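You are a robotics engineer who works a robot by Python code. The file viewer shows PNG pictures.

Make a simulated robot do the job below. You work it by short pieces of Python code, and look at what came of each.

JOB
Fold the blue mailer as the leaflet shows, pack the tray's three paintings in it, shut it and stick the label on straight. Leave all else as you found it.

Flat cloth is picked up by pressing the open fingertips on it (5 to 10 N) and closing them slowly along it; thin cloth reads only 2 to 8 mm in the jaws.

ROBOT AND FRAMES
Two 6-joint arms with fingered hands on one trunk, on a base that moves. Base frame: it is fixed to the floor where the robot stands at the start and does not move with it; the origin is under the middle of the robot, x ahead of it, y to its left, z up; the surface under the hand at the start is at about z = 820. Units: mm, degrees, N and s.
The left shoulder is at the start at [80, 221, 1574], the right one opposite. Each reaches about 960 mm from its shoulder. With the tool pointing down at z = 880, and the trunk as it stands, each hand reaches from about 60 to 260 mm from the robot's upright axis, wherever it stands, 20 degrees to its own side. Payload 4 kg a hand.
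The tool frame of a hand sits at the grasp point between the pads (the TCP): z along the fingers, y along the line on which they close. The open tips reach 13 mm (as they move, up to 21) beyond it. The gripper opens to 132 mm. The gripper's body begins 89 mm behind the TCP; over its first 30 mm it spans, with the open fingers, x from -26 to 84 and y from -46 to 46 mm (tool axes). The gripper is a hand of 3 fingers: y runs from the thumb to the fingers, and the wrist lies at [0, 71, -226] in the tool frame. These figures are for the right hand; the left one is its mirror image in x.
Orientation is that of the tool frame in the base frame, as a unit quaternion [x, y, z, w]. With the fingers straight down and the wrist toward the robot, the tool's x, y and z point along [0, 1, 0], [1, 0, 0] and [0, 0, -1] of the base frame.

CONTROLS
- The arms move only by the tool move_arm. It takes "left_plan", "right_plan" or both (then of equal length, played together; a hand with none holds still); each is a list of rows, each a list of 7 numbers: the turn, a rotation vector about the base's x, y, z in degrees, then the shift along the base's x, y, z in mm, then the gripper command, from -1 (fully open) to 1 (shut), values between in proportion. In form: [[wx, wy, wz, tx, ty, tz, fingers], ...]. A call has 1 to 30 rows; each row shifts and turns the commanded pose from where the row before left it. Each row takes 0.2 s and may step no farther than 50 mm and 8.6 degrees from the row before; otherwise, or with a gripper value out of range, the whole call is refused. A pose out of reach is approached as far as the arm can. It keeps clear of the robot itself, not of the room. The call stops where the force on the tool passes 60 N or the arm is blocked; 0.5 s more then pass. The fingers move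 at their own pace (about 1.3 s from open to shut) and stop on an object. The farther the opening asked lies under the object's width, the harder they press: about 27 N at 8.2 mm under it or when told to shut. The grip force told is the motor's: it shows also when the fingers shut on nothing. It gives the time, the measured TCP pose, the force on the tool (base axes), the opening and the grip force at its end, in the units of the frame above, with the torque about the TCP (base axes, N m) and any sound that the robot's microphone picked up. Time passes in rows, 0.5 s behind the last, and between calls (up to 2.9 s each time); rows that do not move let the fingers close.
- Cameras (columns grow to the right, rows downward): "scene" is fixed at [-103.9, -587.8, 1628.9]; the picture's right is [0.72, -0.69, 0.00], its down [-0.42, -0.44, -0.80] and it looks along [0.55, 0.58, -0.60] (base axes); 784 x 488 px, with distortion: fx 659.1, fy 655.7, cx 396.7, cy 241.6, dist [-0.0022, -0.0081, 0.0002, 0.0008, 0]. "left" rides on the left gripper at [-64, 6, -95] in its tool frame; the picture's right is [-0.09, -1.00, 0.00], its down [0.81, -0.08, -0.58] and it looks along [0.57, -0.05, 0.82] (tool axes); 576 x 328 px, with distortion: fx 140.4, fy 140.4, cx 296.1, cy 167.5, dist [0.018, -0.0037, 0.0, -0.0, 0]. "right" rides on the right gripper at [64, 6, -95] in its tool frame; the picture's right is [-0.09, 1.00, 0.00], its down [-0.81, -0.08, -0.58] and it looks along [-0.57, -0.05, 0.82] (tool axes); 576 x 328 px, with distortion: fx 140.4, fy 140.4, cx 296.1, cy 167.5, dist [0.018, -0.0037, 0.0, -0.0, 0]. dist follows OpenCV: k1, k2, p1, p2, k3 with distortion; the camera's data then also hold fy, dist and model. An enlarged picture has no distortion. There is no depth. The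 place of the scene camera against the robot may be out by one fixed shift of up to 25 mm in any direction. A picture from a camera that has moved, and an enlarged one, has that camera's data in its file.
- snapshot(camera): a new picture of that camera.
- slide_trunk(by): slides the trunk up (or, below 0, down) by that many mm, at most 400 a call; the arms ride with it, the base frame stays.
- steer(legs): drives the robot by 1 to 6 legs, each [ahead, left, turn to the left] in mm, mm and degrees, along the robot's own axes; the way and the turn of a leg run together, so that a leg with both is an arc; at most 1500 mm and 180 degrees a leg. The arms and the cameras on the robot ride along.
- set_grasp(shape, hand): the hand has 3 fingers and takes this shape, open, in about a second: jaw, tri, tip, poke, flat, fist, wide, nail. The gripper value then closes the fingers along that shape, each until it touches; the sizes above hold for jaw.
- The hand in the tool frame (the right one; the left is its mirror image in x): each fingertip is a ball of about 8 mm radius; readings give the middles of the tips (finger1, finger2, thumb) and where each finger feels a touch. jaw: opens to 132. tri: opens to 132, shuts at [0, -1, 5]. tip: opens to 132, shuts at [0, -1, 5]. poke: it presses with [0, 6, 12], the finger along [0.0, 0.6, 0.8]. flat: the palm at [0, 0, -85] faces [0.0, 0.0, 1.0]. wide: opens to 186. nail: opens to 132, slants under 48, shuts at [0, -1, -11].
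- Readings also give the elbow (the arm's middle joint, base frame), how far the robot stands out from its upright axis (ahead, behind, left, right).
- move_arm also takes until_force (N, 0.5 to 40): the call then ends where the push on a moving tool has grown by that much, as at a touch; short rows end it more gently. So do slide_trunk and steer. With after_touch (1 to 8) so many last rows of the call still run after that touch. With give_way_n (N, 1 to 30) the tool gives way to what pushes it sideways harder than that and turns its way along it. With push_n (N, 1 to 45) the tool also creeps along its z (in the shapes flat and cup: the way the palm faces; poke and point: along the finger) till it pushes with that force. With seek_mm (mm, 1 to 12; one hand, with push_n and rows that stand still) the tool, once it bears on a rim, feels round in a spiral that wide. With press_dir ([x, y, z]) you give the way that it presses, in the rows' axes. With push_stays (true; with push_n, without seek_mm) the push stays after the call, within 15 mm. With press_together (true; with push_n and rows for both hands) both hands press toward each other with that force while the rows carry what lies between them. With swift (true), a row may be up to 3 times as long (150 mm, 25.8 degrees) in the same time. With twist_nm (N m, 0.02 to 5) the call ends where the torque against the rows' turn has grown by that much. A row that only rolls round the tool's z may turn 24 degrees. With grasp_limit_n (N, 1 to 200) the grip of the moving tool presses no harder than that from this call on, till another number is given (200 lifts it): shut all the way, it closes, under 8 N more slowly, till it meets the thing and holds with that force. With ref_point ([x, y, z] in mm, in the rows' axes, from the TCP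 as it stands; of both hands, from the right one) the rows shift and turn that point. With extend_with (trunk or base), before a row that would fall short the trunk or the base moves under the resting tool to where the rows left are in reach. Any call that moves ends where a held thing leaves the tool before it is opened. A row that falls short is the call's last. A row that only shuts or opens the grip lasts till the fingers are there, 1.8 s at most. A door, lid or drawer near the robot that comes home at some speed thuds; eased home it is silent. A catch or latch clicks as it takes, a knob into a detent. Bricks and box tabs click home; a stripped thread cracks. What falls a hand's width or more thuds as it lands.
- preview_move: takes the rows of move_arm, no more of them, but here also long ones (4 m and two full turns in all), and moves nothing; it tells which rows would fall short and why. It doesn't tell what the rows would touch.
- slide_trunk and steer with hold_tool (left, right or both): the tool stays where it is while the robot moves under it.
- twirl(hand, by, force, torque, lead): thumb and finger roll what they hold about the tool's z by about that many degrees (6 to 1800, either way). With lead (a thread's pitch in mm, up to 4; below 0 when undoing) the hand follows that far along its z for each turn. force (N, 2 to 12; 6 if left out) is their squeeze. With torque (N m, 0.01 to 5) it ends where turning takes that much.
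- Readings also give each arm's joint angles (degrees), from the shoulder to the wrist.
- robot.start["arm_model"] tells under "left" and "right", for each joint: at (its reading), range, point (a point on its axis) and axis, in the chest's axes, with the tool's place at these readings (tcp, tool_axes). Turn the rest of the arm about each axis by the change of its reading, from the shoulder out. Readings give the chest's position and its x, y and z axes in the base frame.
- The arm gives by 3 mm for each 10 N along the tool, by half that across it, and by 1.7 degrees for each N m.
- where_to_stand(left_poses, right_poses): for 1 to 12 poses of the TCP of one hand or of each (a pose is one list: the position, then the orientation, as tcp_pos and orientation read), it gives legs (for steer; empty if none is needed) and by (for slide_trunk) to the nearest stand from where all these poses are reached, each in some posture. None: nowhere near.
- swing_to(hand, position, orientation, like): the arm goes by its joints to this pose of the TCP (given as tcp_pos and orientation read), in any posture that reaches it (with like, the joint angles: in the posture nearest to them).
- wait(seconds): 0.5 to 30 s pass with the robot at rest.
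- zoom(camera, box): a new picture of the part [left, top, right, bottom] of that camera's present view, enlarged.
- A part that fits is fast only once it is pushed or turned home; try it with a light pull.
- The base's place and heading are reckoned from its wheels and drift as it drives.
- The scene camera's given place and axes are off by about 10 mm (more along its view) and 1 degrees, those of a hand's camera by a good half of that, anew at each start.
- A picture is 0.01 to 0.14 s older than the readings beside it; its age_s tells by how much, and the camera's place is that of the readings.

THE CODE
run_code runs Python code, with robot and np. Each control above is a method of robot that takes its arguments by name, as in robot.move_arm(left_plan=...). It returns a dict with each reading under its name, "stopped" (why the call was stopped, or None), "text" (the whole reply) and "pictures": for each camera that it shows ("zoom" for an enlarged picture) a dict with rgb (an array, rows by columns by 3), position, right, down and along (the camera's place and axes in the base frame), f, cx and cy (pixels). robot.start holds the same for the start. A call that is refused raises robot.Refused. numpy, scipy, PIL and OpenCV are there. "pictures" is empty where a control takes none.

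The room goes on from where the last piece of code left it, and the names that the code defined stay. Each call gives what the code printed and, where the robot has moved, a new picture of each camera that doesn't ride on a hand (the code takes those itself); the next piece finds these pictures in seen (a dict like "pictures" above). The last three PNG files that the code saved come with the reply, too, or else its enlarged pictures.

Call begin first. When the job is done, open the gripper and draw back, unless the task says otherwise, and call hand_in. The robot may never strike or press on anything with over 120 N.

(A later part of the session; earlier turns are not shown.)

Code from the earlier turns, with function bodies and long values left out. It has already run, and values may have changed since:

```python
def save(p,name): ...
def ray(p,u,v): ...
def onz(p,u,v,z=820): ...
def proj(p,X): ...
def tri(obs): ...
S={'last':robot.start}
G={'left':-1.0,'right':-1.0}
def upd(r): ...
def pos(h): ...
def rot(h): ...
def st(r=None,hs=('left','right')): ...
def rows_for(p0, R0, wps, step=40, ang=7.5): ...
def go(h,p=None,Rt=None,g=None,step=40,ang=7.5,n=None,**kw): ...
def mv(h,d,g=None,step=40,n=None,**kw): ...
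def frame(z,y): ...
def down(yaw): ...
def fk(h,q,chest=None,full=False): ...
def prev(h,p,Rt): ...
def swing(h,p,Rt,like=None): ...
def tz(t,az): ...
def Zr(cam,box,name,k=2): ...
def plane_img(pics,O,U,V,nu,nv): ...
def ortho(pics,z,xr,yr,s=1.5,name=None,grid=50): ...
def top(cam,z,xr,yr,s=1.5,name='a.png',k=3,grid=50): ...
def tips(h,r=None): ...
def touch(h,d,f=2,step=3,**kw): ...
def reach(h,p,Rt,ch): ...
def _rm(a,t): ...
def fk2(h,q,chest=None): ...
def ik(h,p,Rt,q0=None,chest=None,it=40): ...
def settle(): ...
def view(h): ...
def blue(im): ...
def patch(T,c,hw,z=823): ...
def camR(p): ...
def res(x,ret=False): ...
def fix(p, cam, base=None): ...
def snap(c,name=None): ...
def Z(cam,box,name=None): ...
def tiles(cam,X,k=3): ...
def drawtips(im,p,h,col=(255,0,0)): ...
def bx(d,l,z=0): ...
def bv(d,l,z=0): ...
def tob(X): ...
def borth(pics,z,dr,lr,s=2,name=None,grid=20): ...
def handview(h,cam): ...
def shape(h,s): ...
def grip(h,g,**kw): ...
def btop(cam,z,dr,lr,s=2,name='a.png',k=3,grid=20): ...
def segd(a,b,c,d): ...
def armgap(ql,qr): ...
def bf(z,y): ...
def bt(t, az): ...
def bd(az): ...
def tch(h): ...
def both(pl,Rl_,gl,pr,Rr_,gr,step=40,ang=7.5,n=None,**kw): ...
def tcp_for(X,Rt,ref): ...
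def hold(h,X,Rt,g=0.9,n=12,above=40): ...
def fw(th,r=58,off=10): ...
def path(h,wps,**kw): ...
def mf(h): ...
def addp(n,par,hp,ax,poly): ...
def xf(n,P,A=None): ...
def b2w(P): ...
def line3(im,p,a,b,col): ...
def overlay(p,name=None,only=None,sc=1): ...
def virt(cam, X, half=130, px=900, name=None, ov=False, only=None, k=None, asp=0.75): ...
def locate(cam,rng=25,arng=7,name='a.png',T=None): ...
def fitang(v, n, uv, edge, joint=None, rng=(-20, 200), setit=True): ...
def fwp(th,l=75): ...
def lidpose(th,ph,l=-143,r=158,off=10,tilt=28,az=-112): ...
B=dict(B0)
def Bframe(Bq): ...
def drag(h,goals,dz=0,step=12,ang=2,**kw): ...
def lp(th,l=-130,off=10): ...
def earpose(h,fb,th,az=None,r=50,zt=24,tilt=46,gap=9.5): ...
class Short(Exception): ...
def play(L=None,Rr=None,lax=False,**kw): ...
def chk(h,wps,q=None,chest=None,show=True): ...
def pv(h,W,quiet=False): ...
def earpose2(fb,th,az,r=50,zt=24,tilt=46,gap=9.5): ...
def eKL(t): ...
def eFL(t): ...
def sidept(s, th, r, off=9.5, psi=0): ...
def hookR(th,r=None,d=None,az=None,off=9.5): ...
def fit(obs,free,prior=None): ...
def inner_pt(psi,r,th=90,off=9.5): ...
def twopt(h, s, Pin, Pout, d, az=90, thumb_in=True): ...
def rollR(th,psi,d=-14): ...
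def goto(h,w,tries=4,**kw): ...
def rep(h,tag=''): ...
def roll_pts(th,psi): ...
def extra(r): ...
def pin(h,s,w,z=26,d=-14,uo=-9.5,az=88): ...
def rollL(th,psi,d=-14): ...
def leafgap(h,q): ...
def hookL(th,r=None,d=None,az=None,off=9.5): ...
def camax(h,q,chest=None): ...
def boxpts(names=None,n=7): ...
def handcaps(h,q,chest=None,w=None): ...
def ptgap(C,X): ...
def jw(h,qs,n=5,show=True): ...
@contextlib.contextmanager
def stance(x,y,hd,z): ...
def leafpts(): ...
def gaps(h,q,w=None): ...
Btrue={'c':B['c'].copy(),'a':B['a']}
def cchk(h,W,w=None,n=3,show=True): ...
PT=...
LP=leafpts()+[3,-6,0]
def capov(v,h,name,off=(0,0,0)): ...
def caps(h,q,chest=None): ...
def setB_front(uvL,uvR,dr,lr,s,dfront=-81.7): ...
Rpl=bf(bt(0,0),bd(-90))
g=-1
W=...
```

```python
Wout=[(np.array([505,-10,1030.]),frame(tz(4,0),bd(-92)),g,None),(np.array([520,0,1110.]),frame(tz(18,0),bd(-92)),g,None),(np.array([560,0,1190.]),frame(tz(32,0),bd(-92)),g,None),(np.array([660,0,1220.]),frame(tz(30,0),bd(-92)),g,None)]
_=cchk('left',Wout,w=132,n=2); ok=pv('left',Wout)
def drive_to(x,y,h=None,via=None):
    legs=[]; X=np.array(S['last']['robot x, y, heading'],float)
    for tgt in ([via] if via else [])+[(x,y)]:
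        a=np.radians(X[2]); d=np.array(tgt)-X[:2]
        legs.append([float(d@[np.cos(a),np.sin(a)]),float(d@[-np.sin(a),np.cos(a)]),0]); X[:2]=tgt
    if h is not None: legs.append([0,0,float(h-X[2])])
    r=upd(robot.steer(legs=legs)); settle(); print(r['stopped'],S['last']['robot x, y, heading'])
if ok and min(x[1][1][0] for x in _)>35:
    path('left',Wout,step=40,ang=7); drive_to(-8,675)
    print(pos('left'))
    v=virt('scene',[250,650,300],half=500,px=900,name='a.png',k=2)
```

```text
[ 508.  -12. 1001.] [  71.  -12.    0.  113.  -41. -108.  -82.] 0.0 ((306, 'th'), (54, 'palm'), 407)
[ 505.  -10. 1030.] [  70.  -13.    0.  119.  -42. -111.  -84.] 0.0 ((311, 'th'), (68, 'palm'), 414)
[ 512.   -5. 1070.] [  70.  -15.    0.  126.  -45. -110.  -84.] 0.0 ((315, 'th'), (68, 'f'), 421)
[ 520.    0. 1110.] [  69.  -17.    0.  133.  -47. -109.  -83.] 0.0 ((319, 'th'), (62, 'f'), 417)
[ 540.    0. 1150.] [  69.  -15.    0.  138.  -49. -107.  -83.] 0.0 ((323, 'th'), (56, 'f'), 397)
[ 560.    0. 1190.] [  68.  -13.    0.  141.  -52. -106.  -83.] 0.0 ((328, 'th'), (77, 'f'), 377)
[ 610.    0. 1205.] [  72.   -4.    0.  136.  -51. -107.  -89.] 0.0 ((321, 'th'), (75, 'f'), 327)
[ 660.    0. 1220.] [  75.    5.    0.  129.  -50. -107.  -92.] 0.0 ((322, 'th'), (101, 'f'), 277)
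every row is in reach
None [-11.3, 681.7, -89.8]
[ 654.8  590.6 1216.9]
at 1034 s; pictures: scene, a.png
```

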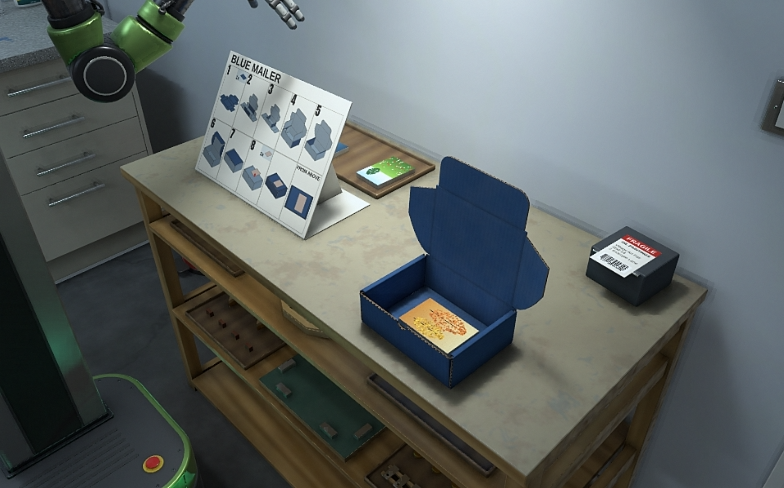

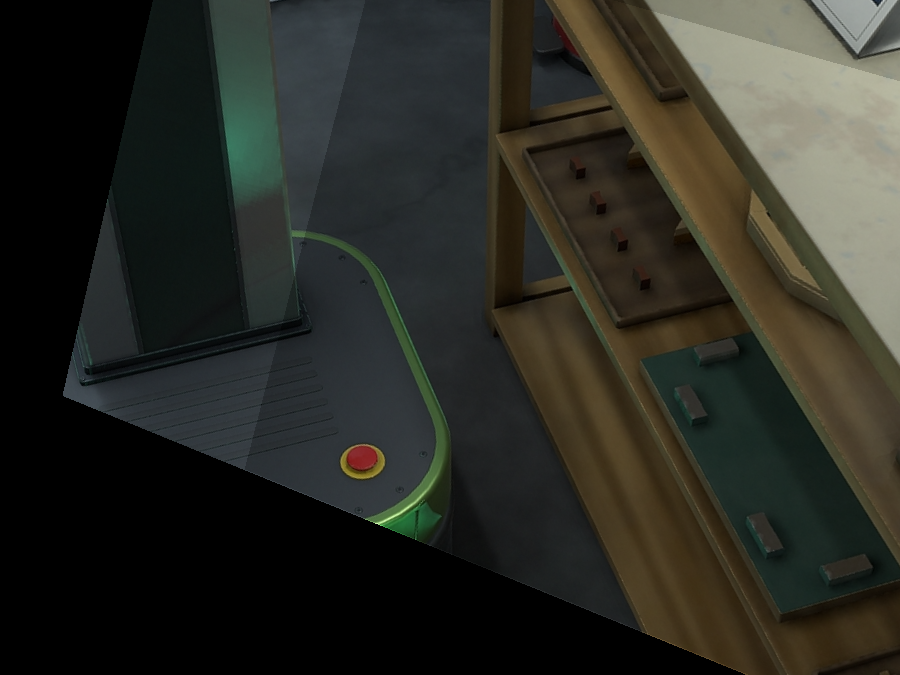

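```python
print('base edge',onz(v,447,430,200).round(),onz(v,385,280,200).round())
cp=np.array(S['last']['chest position']); hd=S['last']['robot x, y, heading'][2]; print(cp)
for t in (0,-4,-8):
    best=[]
    for xs in (30,45,60,75,90):
        for zc in (1530,1545,1560,1575,1585):
            with stance(xs,cp[1],hd,zc):
                Rt=frame(tz(t,0),bd(92.8-180)); p=np.r_[PT['blue']['c'],839]
                q,e=ik('left',p,Rt,[88,30,0,40,-40,-70,-70])
                if e<.5 and q[3]>21:
                    g=gaps('left',q,132); q2,_=ik('left',p+[0,0,40],Rt,q); g2=gaps('left',q2,132)
                    best.append((min(g[0][0],g2[0][0]),g[0],g2[0],xs,zc,q.round().astype(int).tolist()))
    best.sort(reverse=True); print(t,*best[:3],sep='\n  ')
```

```text
base edge [233. 604. 200.] [228. 859. 200.]
[ -10.9  682.  1574.9]
0
  (28, (28, 'fore'), (32, 'fore'), 75, 1585, [88, 33, 0, 21, -45, -66, -62])
  (16, (16, 'fore'), (28, 'fore'), 90, 1585, [88, 27, 0, 33, -43, -71, -66])
  (16, (16, 'fore'), (27, 'fore'), 75, 1575, [88, 29, 0, 31, -43, -71, -66])
-4
  (25, (25, 'fore'), (31, 'fore'), 90, 1575, [88, 30, 0, 30, -42, -73, -69])
  (20, (20, 'fore'), (28, 'fore'), 75, 1560, [88, 32, 0, 30, -42, -74, -70])
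  (17, (17, 'fore'), (24, 'fore'), 60, 1545, [88, 34, 0, 29, -42, -75, -71])
-8
  (29, (29, 'fore'), (32, 'fore'), 90, 1560, [88, 32, 0, 28, -41, -76, -72])
  (26, (26, 'fore'), (28, 'fore'), 75, 1545, [88, 35, 0, 27, -41, -77, -73])
  (23, (23, 'fore'), (25, 'fore'), 60, 1530, [88, 37, 0, 25, -41, -78, -74])
at 1034 s; pictures: none, as the robot has not moved
```

```python
upd(robot.slide_trunk(by=10)); drive_to(88,690)
Rb=frame(tz(-6,0),bd(92.8-180))
W=[(np.array([800,620,1130.]),frame(tz(12,0),bd(-90)),-1,None),(np.array([800,655,980.]),Rb,-1,None)]
_=cchk('left',W,w=132,n=3); ok=pv('left',W)
if ok and min(x[1][0][0] for x in _)>35:
    path('left',W,step=35,ang=6)
    top('left',840,(700,950),(390,770),s=2.6,name='a.png',k=3,grid=50);
print(S['last']['chest position'])
```

```text
None [90.0, 685.8, -90.4]
[ 769.  605. 1195.] [  78.    8.    0.  121.  -47. -107.  -94.] 0.0 ((130, 'f'), (435, 'f'), 167)
[ 784.  613. 1162.] [  80.   11.    0.  113.  -45. -107.  -94.] 0.0 ((124, 'f'), (435, 'f'), 151)
[ 800.  620. 1130.] [  82.   14.    0.  103.  -44. -107.  -94.] 0.0 ((122, 'cam'), (438, 'f'), 135)
[ 800.  632. 1080.] [  84.   16.    0.   93.  -42. -104.  -93.] 0.0 ((91, 'cam'), (437, 'f'), 124)
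[ 800.  643. 1030.] [  85.   18.    0.   81.  -41. -101.  -91.] 0.0 ((69, 'cam'), (441, 'f'), 105)
[800. 655. 980.] [ 87.  23.   0.  66. -40. -97. -88.] 0.0 ((66, 'cam'), (450, 'cuff'), 80)
every row is in reach
[89.1, 689.9, 1580.6]
at 1041 s; pictures: scene, a.png
```

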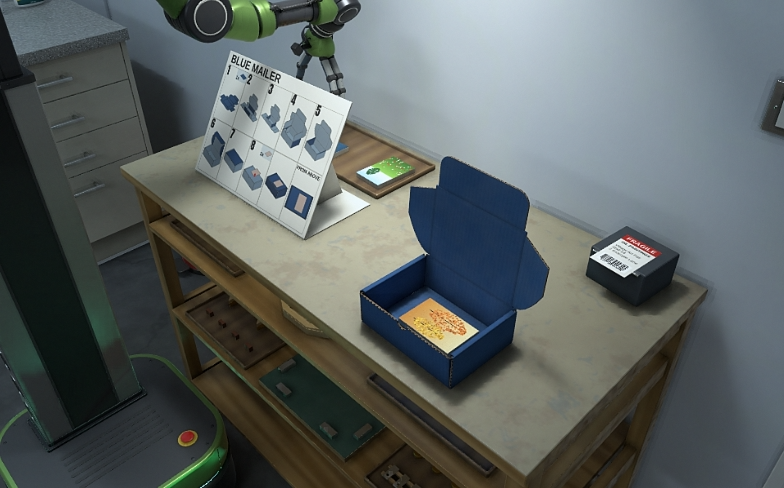

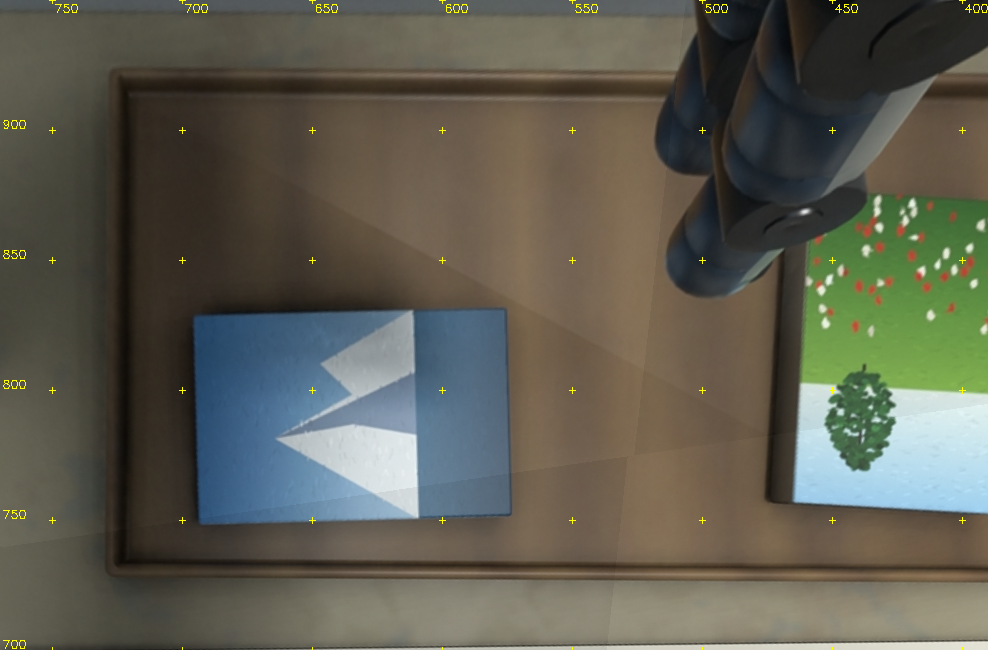

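```python
OD={'R':np.eye(2),'t':np.zeros(2),'a':0.}
def set_odo(ct,at,co,ao):
    a=np.radians(ao-at); Rm=np.array([[np.cos(a),-np.sin(a)],[np.sin(a),np.cos(a)]]); OD.update(R=Rm,t=np.array(co)-Rm@np.array(ct),a=ao-at)
    global LP
    LP=leafpts(); LP[:,:2]=LP[:,:2]@Rm.T+OD['t']
    B['c']=t2o(Btrue['c']); B['a']=Btrue['a']+OD['a']
def t2o(c): return OD['R']@np.array(c[:2],float)+OD['t']
set_odo((782.6,668),93.0,(790,634.4),91.4); print(B)
PT['blue']=dict(c=np.array([790,634.4]),a=91.4)
Rb=frame(tz(-6,0),bd(91.4-180))
cp=np.array(S['last']['chest position']); hd=S['last']['robot x, y, heading'][2]
for zc in (1580,1565,1555):
  with stance(cp[0],cp[1],hd,zc):
    for z in (900,875,860,850,839):
        q,e=ik('left',np.r_[PT['blue']['c'],z],Rb,[88,30,0,40,-40,-70,-70]); print(zc,z,q.round(),round(e,1),gaps('left',q,132))
```

```text
{'c': array([504. , -29.9]), 'a': -1.7415500205904533}
1580 900 [ 85.  25.   0.  49. -39. -86. -78.] 0.0 ((49, 'fore'), (428, 'wrist'), 86)
1580 875 [ 85.  28.   0.  39. -40. -81. -74.] 0.0 ((41, 'fore'), (423, 'wrist'), 85)
1580 860 [ 85.  31.   0.  31. -40. -77. -71.] 0.0 ((41, 'fore'), (421, 'wrist'), 83)
1580 850 [ 85.  35.   0.  22. -41. -73. -67.] 0.0 ((45, 'fore'), (419, 'wrist'), 82)
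1580 839 [ 85.  39.   0.  12. -43. -68. -63.] 9.7 ((49, 'fore'), (417, 'wrist'), 85)
1565 900 [ 85.  23.   0.  54. -39. -89. -80.] 0.0 ((40, 'fore'), (428, 'wrist'), 87)
1565 875 [ 85.  26.   0.  45. -39. -85. -77.] 0.0 ((31, 'fore'), (423, 'wrist'), 86)
1565 860 [ 85.  28.   0.  39. -40. -81. -74.] 0.0 ((28, 'fore'), (421, 'wrist'), 85)
1565 850 [ 85.  30.   0.  34. -40. -79. -72.] 0.0 ((27, 'fore'), (420, 'wrist'), 84)
1565 839 [ 85.  33.   0.  26. -41. -75. -69.] 0.0 ((29, 'fore'), (419, 'wrist'), 83)
1555 900 [ 85.  23.   0.  57. -39. -91. -82.] 0.0 ((35, 'fore'), (428, 'wrist'), 88)
1555 875 [ 85.  25.   0.  49. -39. -86. -78.] 0.0 ((25, 'fore'), (424, 'wrist'), 86)
1555 860 [ 85.  26.   0.  43. -40. -84. -76.] 0.0 ((20, 'fore'), (421, 'wrist'), 85)
1555 850 [ 85.  28.   0.  39. -40. -81. -74.] 0.0 ((18, 'fore'), (420, 'wrist'), 85)
1555 839 [ 85.  30.   0.  33. -40. -78. -72.] 0.0 ((18, 'fore'), (419, 'wrist'), 84)
at 1041 s; pictures: none, as the robot has not moved
```

```python
go('left',np.r_[PT['blue']['c'],900],Rb,step=18)
go('left',np.r_[PT['blue']['c'],857],Rb,step=8)
q=S['last']['left_joint angles']; print(q,pos('left'),S['last']['chest position'],gaps('left',q,132)); print(tips('left'))
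top('left',840,(720,860),(530,740),s=4.5,name='a.png',k=3,grid=20);
v=virt('scene',[720,600,1040],half=220,px=1000,name='b.png')
```

```text
[84.9, 31.4, 0.0, 29.7, -40.2, -76.2, -70.4] [791.9 632.3 856.6] [89.1, 689.8, 1580.6] ((40, 'fore'), (422, 'wrist'), 84)
[[780.3 558.3 853.3]
 [805.4 558.5 849.6]
 [789.8 706.9 852.7]]
at 1046 s; pictures: scene, a.png, b.png
```

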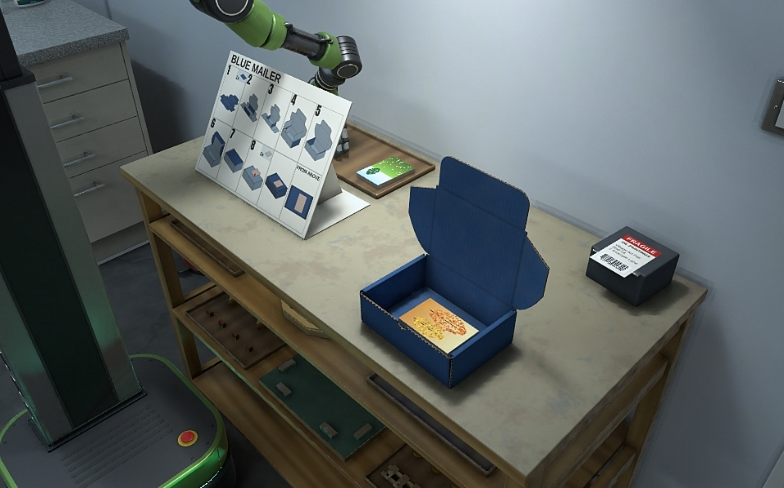

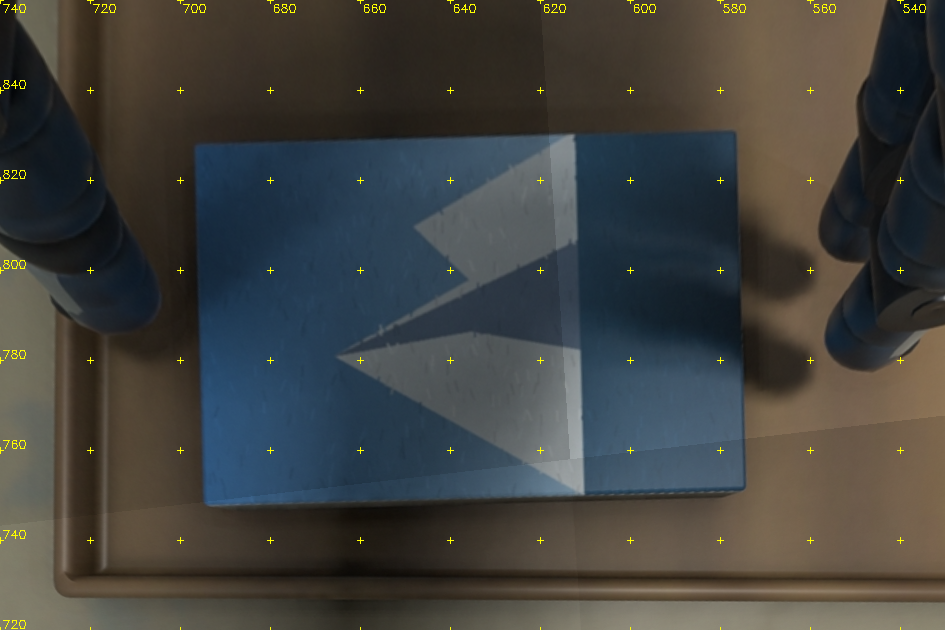

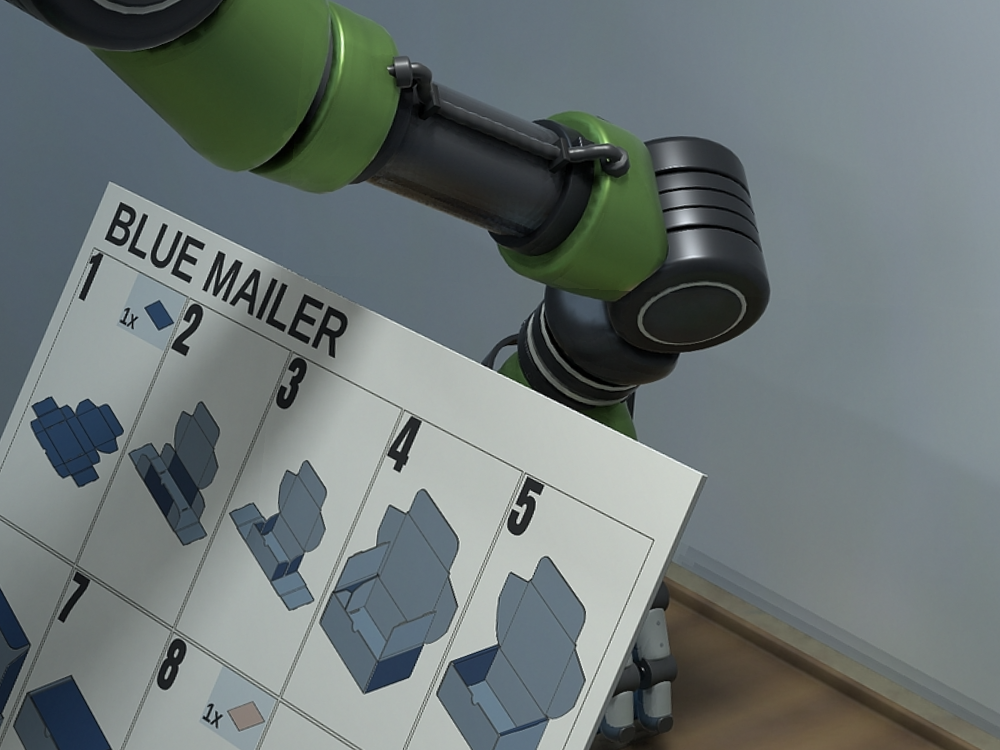

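```python
go('left',np.array([788.5,636,852]),Rb,step=4)
r=upd(robot.slide_trunk(by=-18,until_force=2)); print(r['stopped']); settle()
q=S['last']['left_joint angles']; print(q,pos('left'),S['last']['chest position'],gaps('left',q,132),mf('left')); print(tips('left'))
if pos('left')[2]<842.5:
    upd(robot.slide_trunk(by=1.0)); settle()
    r=grip('left',-0.5,grasp_limit_n=4); r=play(L=[[0]*6+[-0.5]]*2)
    print(S['last']['left_grip_width'],S['last']['left_grasp_force'],S['last'].get('left_touch'),mf('left'))
    upd(robot.slide_trunk(by=1582-S['last']['chest position'][2])); settle()
    go('left',np.array([795,636,930.]),Rb,step=12)
    print(S['last']['left_grip_width'],S['last']['left_grasp_force'],S['last'].get('left_touch'),mf('left'),pos('left'))
snap('left','a.png');
```

```text
the force on the tool changed by as much as was asked; the commanded pose is now the measured one
[85.4, 31.7, 0.0, 28.5, -40.3, -75.5, -69.9] [788.7 636.3 838.2] [89.1, 689.5, 1564.4] ((25, 'fore'), (424, 'wrist'), 85) [-0.5  0.1  1.8]
[[777.9 562.2 834.9]
 [802.9 562.7 831.2]
 [785.8 710.8 834.4]]
112.9 3.9 [[-11.3, 57.8, 5.2], [14.8, 65.4, 10.0], [-0.4, -57.1, 1.5]] [ 0.3 -1.   1.3]
112.6 3.7 [[-11.0, 57.6, 6.0], [12.0, 57.6, 5.1], [0.0, -56.5, 1.0]] [ 0.5  0.4 -1. ] [794.5 636.4 930.1]
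at 1058 s; pictures: scene, a.png
```

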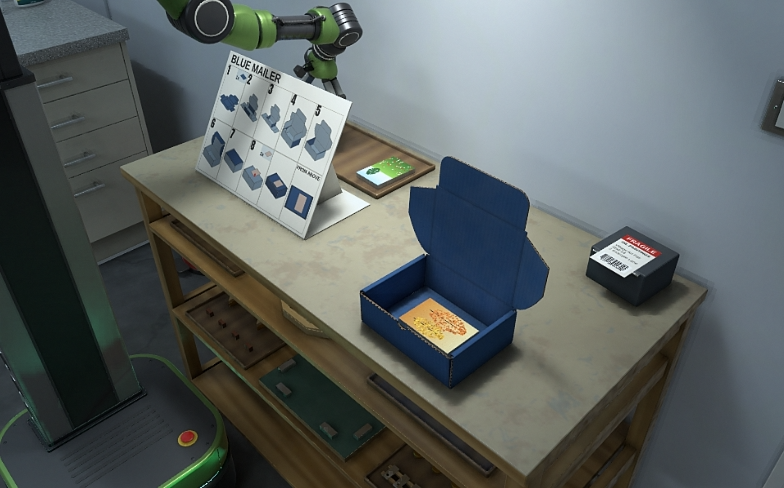

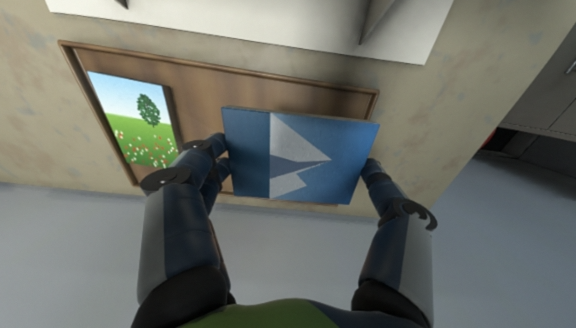

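```python
g=G['left']
W=[(np.array([805,635,1030.]),frame(tz(0,0),bd(-90)),g,None),(np.array([800,620,1130.]),frame(tz(12,0),bd(-90)),g,None),(np.array([760,595,1220.]),frame(tz(28,0),bd(-92)),g,None)]
_=cchk('left',W,w=115,n=2); ok=pv('left',W)
if ok:
    path('left',W,step=30,ang=6)
    a=t2o((-5,690)); b=t2o((-3,115)); drive_to(*b,via=tuple(a))
    print(pos('left'),S['last']['left_grip_width'],S['last'].get('left_touch'))
    W=[(bx(50,10,370),frame(tz(32,0),bd(-92)),g,None),(bx(5,10,290),frame(tz(18,0),bd(-92)),g,None),(bx(-12,0,210),frame(tz(4,0),bd(-92)),g,None),(bx(-12,0,160),bf(bt(0,0),bd(-90)),g,None)]
    _=cchk('left',W,w=115,n=2); ok=pv('left',W)
```

```text
[800. 636. 980.] [ 85.  20.   0.  71. -40. -97. -87.] 0.0 ((56, 'cam'), (452, 'wrist'), 94)
[ 805.  635. 1030.] [  85.   18.    0.   81.  -41. -101.  -92.] 0.0 ((70, 'cam'), (458, 'cuff'), 102)
[ 802.  628. 1080.] [  83.   16.    0.   93.  -42. -104.  -93.] 0.0 ((90, 'cam'), (458, 'f'), 121)
[ 800.  620. 1130.] [  82.   14.    0.  104.  -44. -107.  -95.] 0.0 ((121, 'cam'), (460, 'elbow'), 135)
[ 780.  608. 1175.] [  79.   10.    0.  116.  -46. -108.  -94.] 0.0 ((126, 'f'), (456, 'f'), 156)
[ 760.  595. 1220.] [  76.    6.    0.  127.  -49. -108.  -94.] 0.0 ((143, 'f'), (457, 'f'), 177)
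every row is in reach
None [-7.7, 102.3, -91.1]
[ 659.1   -4.6 1221.2] 112.6 [[-10.9, 57.3, 6.0], [11.6, 57.3, 4.8], [0.3, -57.1, 1.0]]
[ 607.  -13. 1206.] [  71.   -3.    0.  134.  -51. -108.  -88.] 0.0 ((319, 'th'), (76, 'f'), 331)
[ 554.  -21. 1190.] [  64.  -13.    0.  139.  -54. -108.  -79.] 0.0 ((334, 'th'), (76, 'f'), 383)
[ 532.  -21. 1150.] [  64.  -15.    0.  136.  -51. -110.  -79.] 0.0 ((329, 'th'), (57, 'f'), 405)
[ 509.  -20. 1110.] [  65.  -16.    0.  132.  -48. -111.  -79.] 0.0 ((326, 'th'), (66, 'f'), 428)
[ 501.  -25. 1070.] [  66.  -15.    0.  125.  -45. -112.  -79.] 0.0 ((323, 'th'), (73, 'f'), 433)
[ 492.  -30. 1030.] [  66.  -13.    0.  117.  -42. -112.  -79.] 0.0 ((320, 'th'), (74, 'palm'), 427)
[ 492.  -30. 1005.] [  67.  -12.    0.  112.  -40. -110.  -78.] 0.0 ((314, 'th'), (64, 'palm'), 421)
[492. -30. 980.] [  68.  -11.    0.  107.  -39. -108.  -77.] 0.0 ((309, 'th'), (58, 'palm'), 412)
every row is in reach
at 1067 s; pictures: scene
```

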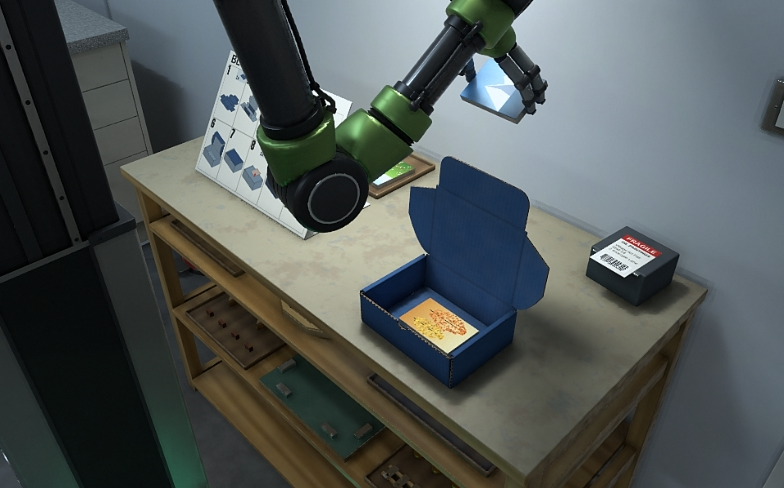

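```python
W[0]=(bx(35,10,370),frame(tz(32,0),bd(-92)),g,None); W[1]=(bx(-8,10,290),frame(tz(18,0),bd(-92)),g,None)
if pv('left',W):
    r=path('left',W,step=28,ang=6); print(r['stopped'],S['last']['left_grip_width'],S['last'].get('left_touch'))
    Tb=btop('left',75,(-110,0),(-140,140),s=3.5,name='a.png',k=3,grid=20)
```

```text
every row is in reach
None 112.6 [[-11.1, 56.8, 6.1], [12.4, 57.5, 4.6], [0.6, -57.0, 0.8]]
at 1071 s; pictures: scene, a.png
```

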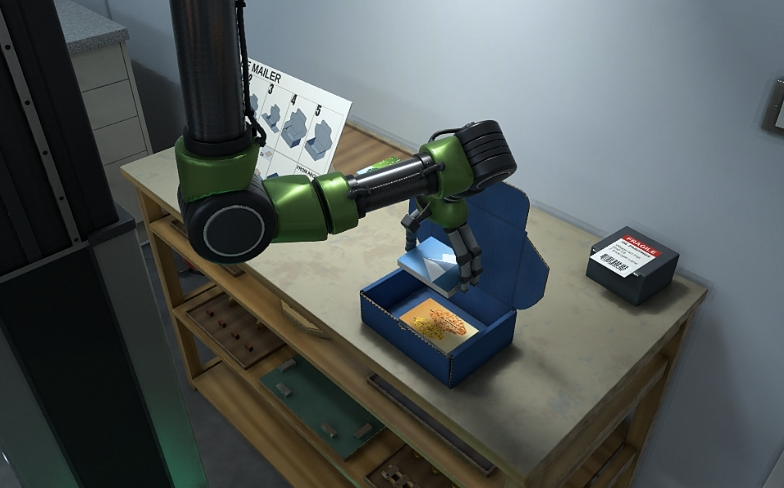

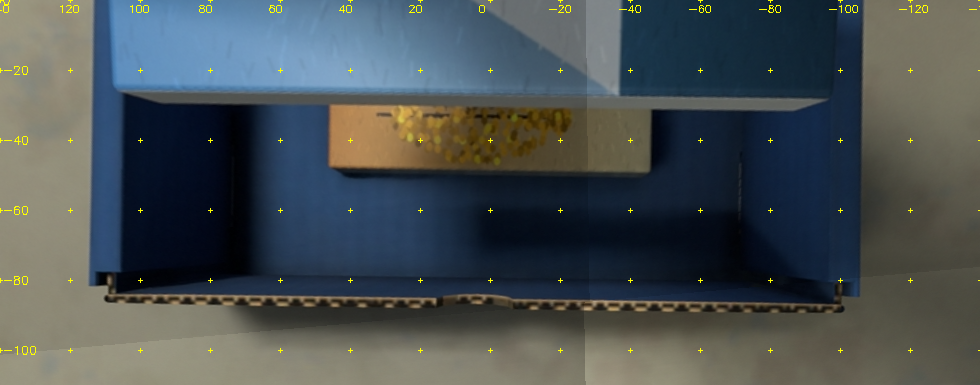

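```python
setB_front((106,298),(843,309),(-110,0),(-140,140),3.5)
Rpl=bf(bt(-3,0),bd(-90))
_=cchk('left',[(bx(0,-2,120),Rpl),(bx(2,-2,32),Rpl)],w=115,n=2)
go('left',bx(0,-2,120),Rpl,step=20)
go('left',bx(2,-2,55),Rpl,step=15); print(mf('left'))
r=touch('left',[0,0,-28],1.5,2); print(r['stopped'],tob(pos('left')),mf('left'),S['last'].get('left_touch'))
if 28<tob(pos('left'))[2]<40:
    grip('left',-1.0); play(L=[[0]*6+[-1.0]])
    go('left',bx(0,0,150),bf(bt(0,0),bd(-90)),step=20)
Tb=btop('left',33,(-110,110),(-140,140),s=3.5,name='a.png',k=3,grid=20)
v=virt('scene',bx(0,0,40),half=160,px=900,name='b.png')
```

```text
{'c': array([499.1, -26.5]), 'a': -2.5966474168571523} len 210.6
[497. -29. 960.] [  68.  -10.    0.  103.  -39. -106.  -77.] 0.0 ((304, 'th'), (44, 'palm'), 401)
[499. -29. 940.] [  69.   -9.    0.   98.  -38. -104.  -76.] 0.0 ((300, 'th'), (39, 'palm'), 393)
[500. -29. 896.] [ 69.  -7.   0.  90. -37. -99. -72.] 0.0 ((294, 'th'), (27, 'wrist'), 390)
[501. -29. 852.] [ 69.  -5.   0.  80. -36. -92. -67.] 0.0 ((291, 'th'), (13, 'f'), 387)
[-0.1  0.  -0.6]
stopped in row 14 (left hand): the force on the tool changed by as much as was asked; the commanded pose now lies on the row's line, as far along as the tool got [ 2.3  0.3 29.8] [0.4 0.5 0.2] [[-10.9, 57.0, 5.9], [12.5, 57.1, 4.6], [0.1, -57.4, 0.9]]
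at 1084 s; pictures: scene, a.png, b.png
```

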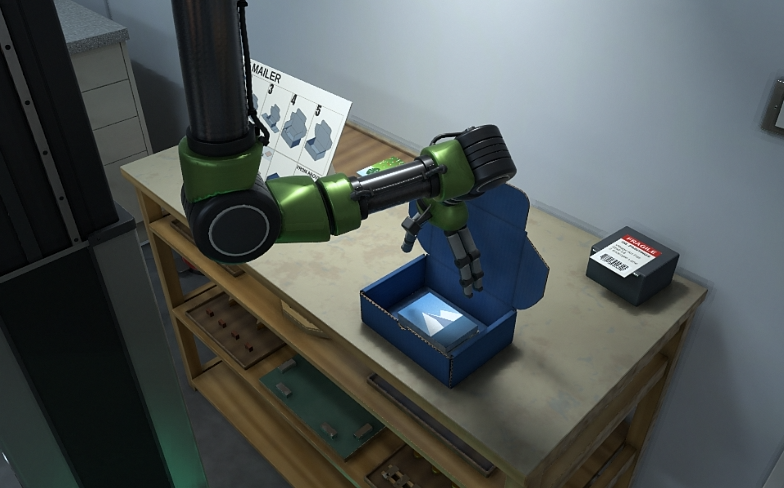

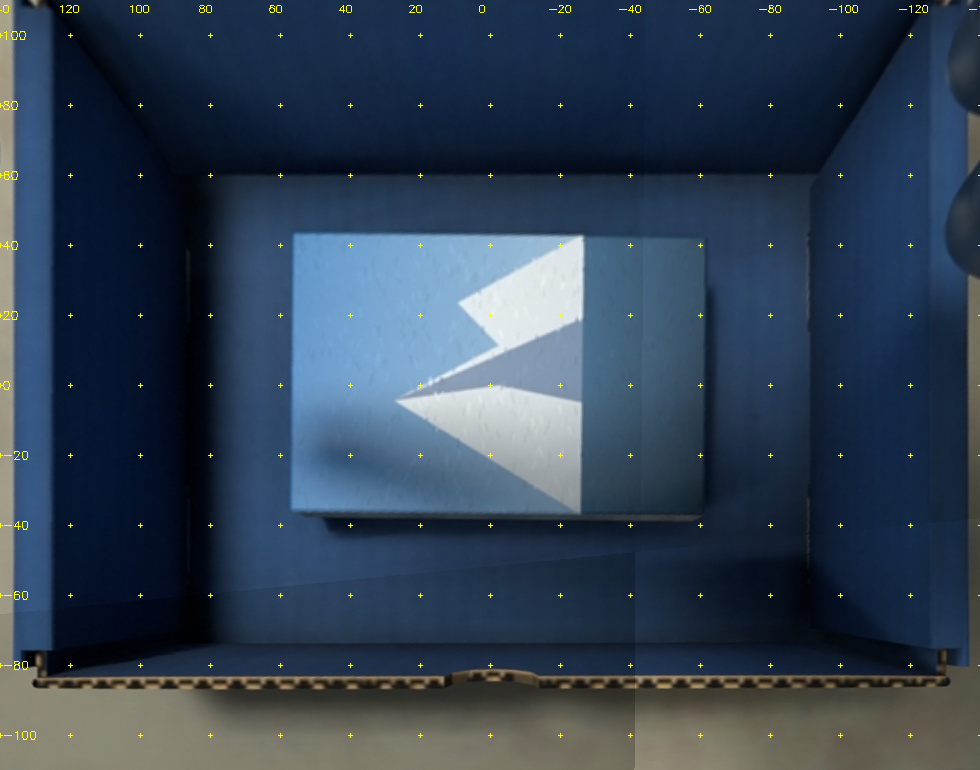

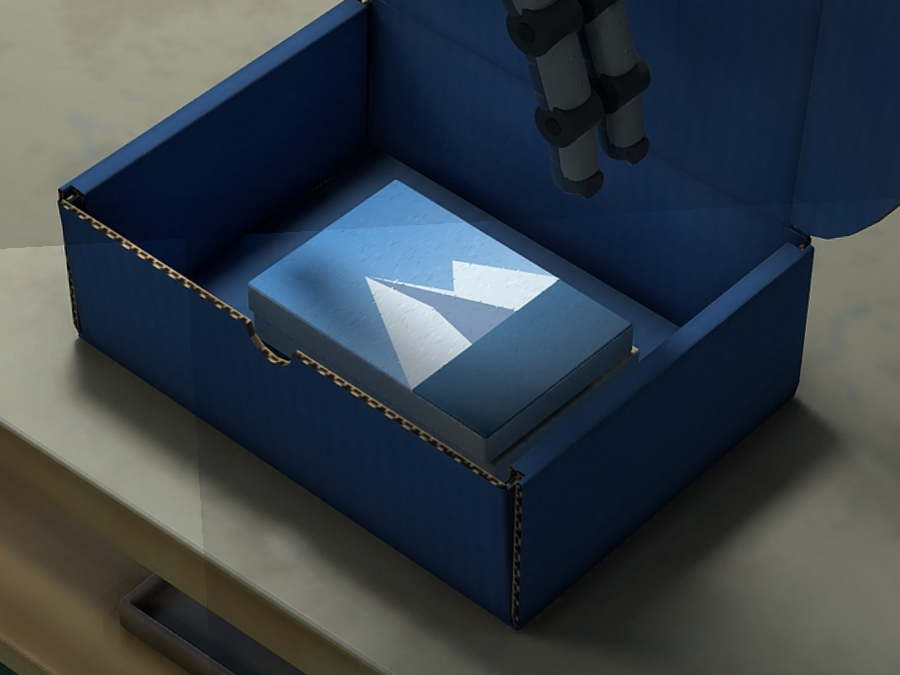

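```python
set_odo(Btrue['c'],Btrue['a'],B['c'].copy(),B['a'])
g=-1
Wout=[(bx(-5,0,210),frame(tz(4,0),bd(-92)),g,None),(bx(5,10,290),frame(tz(18,0),bd(-92)),g,None),(bx(45,10,370),frame(tz(32,0),bd(-92)),g,None),(bx(150,15,400),frame(tz(30,0),bd(-92)),g,None)]
if pv('left',Wout): path('left',Wout,step=40,ang=7)
hd=S['last']['robot x, y, heading'][2]
gc=t2o((813.9,456.4)); ga=-1.5+OD['a']; print(gc,ga,OD)
for yaw,t in ((ga,0),(ga-90,0),(ga-90,6),(ga-180,0)):
    best=[]
    for xs in (20,55,85):
      for ys in (250,300,350,400,460,520):
        for zc in (1440,1480,1520,1560):
            c=t2o((xs,ys))
            with stance(c[0],c[1],hd,zc):
                Rt=frame(tz(t,0),bd(yaw)); p=np.r_[gc,839]
                q,e=ik('left',p,Rt,[95,30,0,40,-20,-70,yaw*.85])
                if e<.5 and q[3]>23 and q[0]<104:
                    g=gaps('left',q,132); q2,e2=ik('left',p+[0,0,50],Rt,q); g2=gaps('left',q2,132)
                    best.append((min(g[0][0],g2[0][0],g[1][0]),g,round(e2),xs,ys,zc,q.round().astype(int).tolist()))
    best.sort(reverse=True); print(round(yaw),t,*best[:2],sep='\n  ')
```

```text
every row is in reach
[817.2 420.7] -3.955097396266693 {'R': array([[ 1.,  0.],
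       [-0.,  1.]]), 't': array([-15.5,  -0.4]), 'a': -2.455097396266693}
-4
  0
  (18, ((23, 'cuff2'), (263, 'elbow'), 19), 45, 85, 460, 1480, [95, 42, 0, 27, -6, -108, -8])
  (16, ((17, 'cuff2'), (283, 'elbow'), 19), 52, 85, 520, 1480, [89, 40, 0, 30, -2, -110, -2])
-94
  0
  (32, ((32, 'fore'), (211, 'cuff'), 89), 0, 85, 350, 1560, [101, 34, 0, 25, -47, -59, -78])
  (21, ((21, 'fore'), (218, 'cuff2'), 89), 0, 85, 400, 1560, [95, 31, 0, 32, -45, -64, -77])
-94
  6
  (15, ((15, 'fore'), (226, 'wrist'), 106), 0, 55, 520, 1560, [82, 35, 0, 24, -46, -66, -60])
  (14, ((14, 'fore'), (222, 'cuff2'), 106), 0, 55, 400, 1560, [95, 34, 0, 25, -48, -58, -69])
-184
  0
at 1087 s; pictures: scene
```

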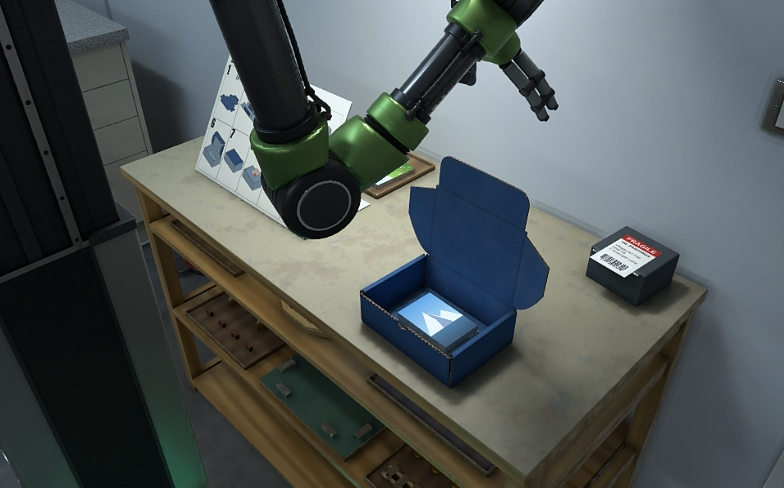

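```python
for yaw,t in ((ga-90,0),(ga-90,-4)):
    best=[]
    for h0 in (-70,-60):
     for xs in (40,62):
      for ys in (120,170,220,270):
        for zc in (1440,1470,1500,1530):
            c=t2o((xs,ys))
            with stance(c[0],c[1],h0+OD['a'],zc):
                Rt=frame(tz(t,0),bd(yaw)); p=np.r_[gc,839]
                q,e=ik('left',p,Rt,[85,30,0,40,-40,-70,yaw*.85])
                if e<.5 and q[3]>25 and q[0]<103:
                    g=gaps('left',q,100); q2,e2=ik('left',p+[0,0,50],Rt,q); g2=gaps('left',q2,100)
                    best.append((min(g[0][0],g2[0][0],g[1][0],g2[1][0]),g,round(e2),h0,xs,ys,zc,q.round().astype(int).tolist()))
    best.sort(reverse=True); print(round(yaw),t,*best[:4],sep='\n  ')
```

```text
-94
  0
  (38, ((38, 'fore'), (125, 'elbow'), 93), 0, -70, 62, 120, 1470, [97, 39, 0, 34, -42, -59, -101])
  (36, ((36, 'fore'), (161, 'cuff'), 94), 0, -60, 62, 120, 1500, [83, 40, 0, 26, -45, -56, -92])
  (36, ((36, 'fore'), (102, 'cuff'), 90), 0, -70, 62, 120, 1440, [97, 36, 0, 45, -39, -65, -106])
  (34, ((34, 'fore'), (121, 'elbow'), 92), 0, -70, 40, 120, 1440, [96, 42, 0, 34, -41, -62, -102])
-94
  -4
  (41, ((41, 'fore'), (110, 'elbow'), 76), 0, -70, 62, 120, 1440, [96, 40, 0, 37, -41, -66, -106])
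  (36, ((36, 'fore'), (143, 'cuff'), 79), 0, -60, 62, 120, 1470, [82, 40, 0, 32, -43, -64, -99])
  (32, ((32, 'fore'), (172, 'cuff'), 78), 0, -60, 62, 170, 1500, [78, 39, 0, 29, -44, -64, -92])
  (32, ((32, 'fore'), (138, 'cuff'), 78), 0, -70, 62, 170, 1470, [92, 37, 0, 37, -42, -66, -100])
at 1087 s; pictures: none, as the robot has not moved
```

```python
for yaw,t in ((ga-90,-3),(ga-90,-6)):
    best=[]
    for xs in (75,90):
      for ys in (320,345,370):
        for zc in (1520,1530,1540,1550,1560):
            c=t2o((xs,ys))
            with stance(c[0],c[1],-88.3+OD['a'],zc):
                Rt=frame(tz(t,0),bd(yaw)); p=np.r_[gc,839]
                q,e=ik('left',p,Rt,[95,30,0,40,-40,-70,yaw*.85])
                if e<.5 and q[3]>25 and q[0]<104.5:
                    g=gaps('left',q,100); q2,e2=ik('left',p+[0,0,50],Rt,q); g2=gaps('left',q2,100)
                    best.append((min(g[0][0],g2[0][0],g[1][0],g2[1][0]),g,round(e2),xs,ys,zc,q.round().astype(int).tolist()))
    best.sort(reverse=True); print(round(yaw),t,*best[:3],sep='\n  ')
print(hd-OD['a'])
```

```text
-94
  -3
  (34, ((34, 'fore'), (205, 'cuff'), 78), 0, 90, 345, 1550, [101, 34, 0, 27, -46, -62, -82])
  (34, ((34, 'fore'), (195, 'cuff'), 80), 0, 75, 320, 1530, [103, 37, 0, 25, -46, -62, -85])
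  (32, ((32, 'fore'), (190, 'cuff'), 80), 0, 90, 320, 1540, [103, 34, 0, 30, -45, -62, -86])
-94
  -6
  (37, ((37, 'fore'), (192, 'cuff'), 68), 0, 90, 320, 1530, [103, 36, 0, 27, -45, -65, -88])
  (32, ((32, 'fore'), (208, 'cuff'), 66), 0, 90, 370, 1540, [98, 34, 0, 29, -44, -67, -84])
  (31, ((31, 'fore'), (198, 'cuff'), 68), 0, 75, 345, 1520, [100, 37, 0, 27, -44, -67, -86])
-88.6449026037333
at 1087 s; pictures: none, as the robot has not moved
```

```python
a=t2o((-5,332)); b=t2o((86,332)); drive_to(*b,via=tuple(a))
Rg=frame(tz(-4,0),bd(ga-90))
print(pos('left'))
W=[(np.array([800,330,1130.]),frame(tz(12,0),bd(-93)),-1,None),(np.r_[gc+[5,-20],1020],frame(tz(0,0),bd(ga-90)),-1,None),(np.r_[gc+[5,0],960],Rg,-1,None)]
_=cchk('left',W,w=132,n=3); ok=pv('left',W)
if ok and min(x[1][0][0] for x in _)>35:
    path('left',W,step=35,ang=6)
    top('left',840,(700,950),(300,560),s=3,name='a.png',k=3,grid=50);
print(S['last']['chest position'])
```

```text
None [85.7, 337.3, -91.8]
[ 740.   202.7 1223. ]
[ 760.  245. 1192.] [  80.    7.    0.  122.  -46. -106.  -94.] 0.0 ((139, 'th'), (191, 'f'), 178)
[ 780.  288. 1161.] [  87.   10.    0.  114.  -43. -102.  -99.] 0.0 ((131, 'th'), (197, 'cuff'), 158)
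[ 800.  330. 1130.] [  93.   14.    0.  103.  -40.  -99. -103.] 0.0 ((122, 'cam'), (202, 'cuff'), 136)
[ 807.  354. 1093.] [  96.   16.    0.   95.  -39.  -95. -104.] 0.0 ((97, 'cam'), (206, 'cuff'), 120)
[ 815.  377. 1057.] [  98.   19.    0.   85.  -39.  -91. -104.] 0.0 ((81, 'cam'), (211, 'cuff'), 105)
[ 822.  401. 1020.] [ 101.   23.    0.   73.  -39.  -86. -103.] 0.0 ((75, 'cam'), (213, 'elbow'), 86)
[ 822.  407. 1000.] [ 101.   24.    0.   68.  -39.  -84. -102.] 0.0 ((72, 'cam'), (215, 'elbow'), 82)
[822. 414. 980.] [ 102.   25.    0.   62.  -40.  -81. -101.] 0.0 ((72, 'cam'), (217, 'elbow'), 78)
[822. 421. 960.] [102.  28.   0.  55. -40. -78. -99.] 0.0 ((76, 'cam'), (221, 'elbow'), 74)
every row is in reach
[85.0, 333.0, 1579.2]
at 1095 s; pictures: scene, a.png
```

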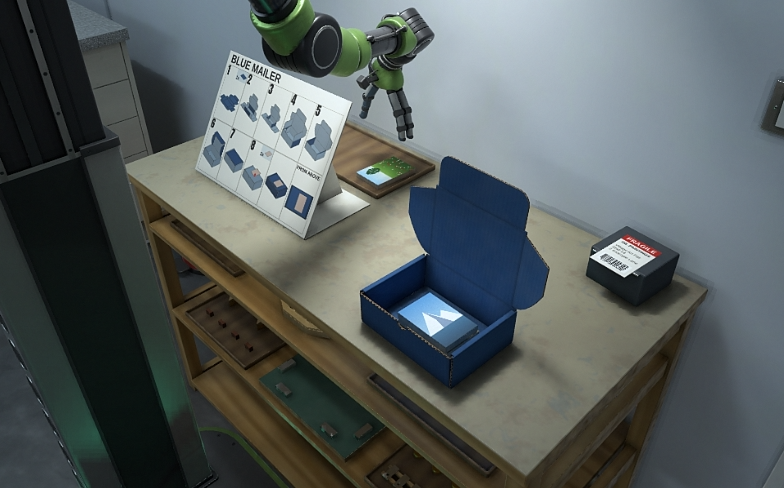

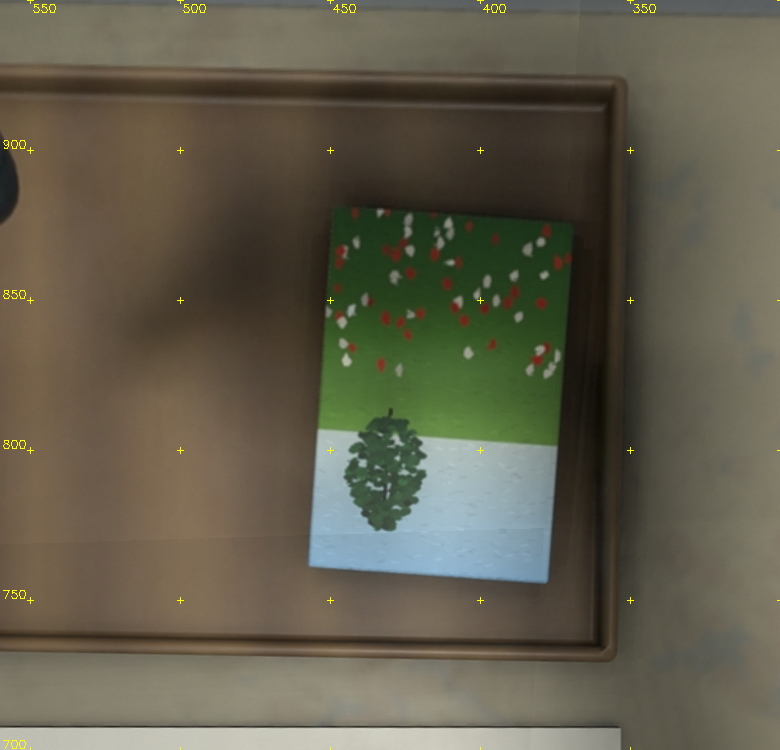

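```python
set_odo((813.9,456.4),-1.5,(818.4,413.2),-4.0)
gc=np.array([818.4,413.2]); ga=-4.0
Rg=frame(tz(-4,0),bd(ga-90)); ey=np.array([-np.sin(np.radians(ga)),np.cos(np.radians(ga))])
tgt=gc+ey*8.5
upd(robot.slide_trunk(by=-25)); settle()
W=[(np.r_[tgt,900],Rg,-0.5,None),(np.r_[tgt,858],Rg,-0.5,None)]
_=cchk('left',W,w=100,n=2); ok=pv('left',W)
if ok and min(x[1][0][0] for x in _)>30:
    path('left',W,step=10,ang=6)
q=S['last']['left_joint angles']; print(q,pos('left'),S['last']['chest position'],gaps('left',q,100)); print(tips('left'))
top('left',840,(740,900),(330,510),s=4.5,name='a.png',k=3,grid=20);
v=virt('scene',[760,420,950],half=200,px=1000,name='b.png')
```

```text
[820. 421. 917.] [102.  28.   0.  52. -41. -76. -97.] 0.0 ((57, 'fore'), (207, 'cuff'), 76)
[819. 422. 900.] [102.  29.   0.  48. -41. -73. -95.] 0.0 ((50, 'fore'), (206, 'cuff'), 78)
[819. 422. 879.] [102.  31.   0.  40. -43. -69. -91.] 0.0 ((45, 'fore'), (208, 'cuff'), 76)
[819. 422. 858.] [102.  35.   0.  28. -45. -64. -85.] 0.0 ((44, 'fore'), (216, 'cuff'), 74)
every row is in reach
[102.7, 34.8, 0.0, 29.2, -44.8, -64.0, -85.6] [818.3 420.2 859.5] [86.5, 336.1, 1555.3] ((43, 'fore'), (217, 'cuff'), 74)
[[802.1 363.5 855.7]
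 [826.4 361.3 853. ]
 [822.2 477.9 855. ]]
at 1099 s; pictures: scene, a.png, b.png
```

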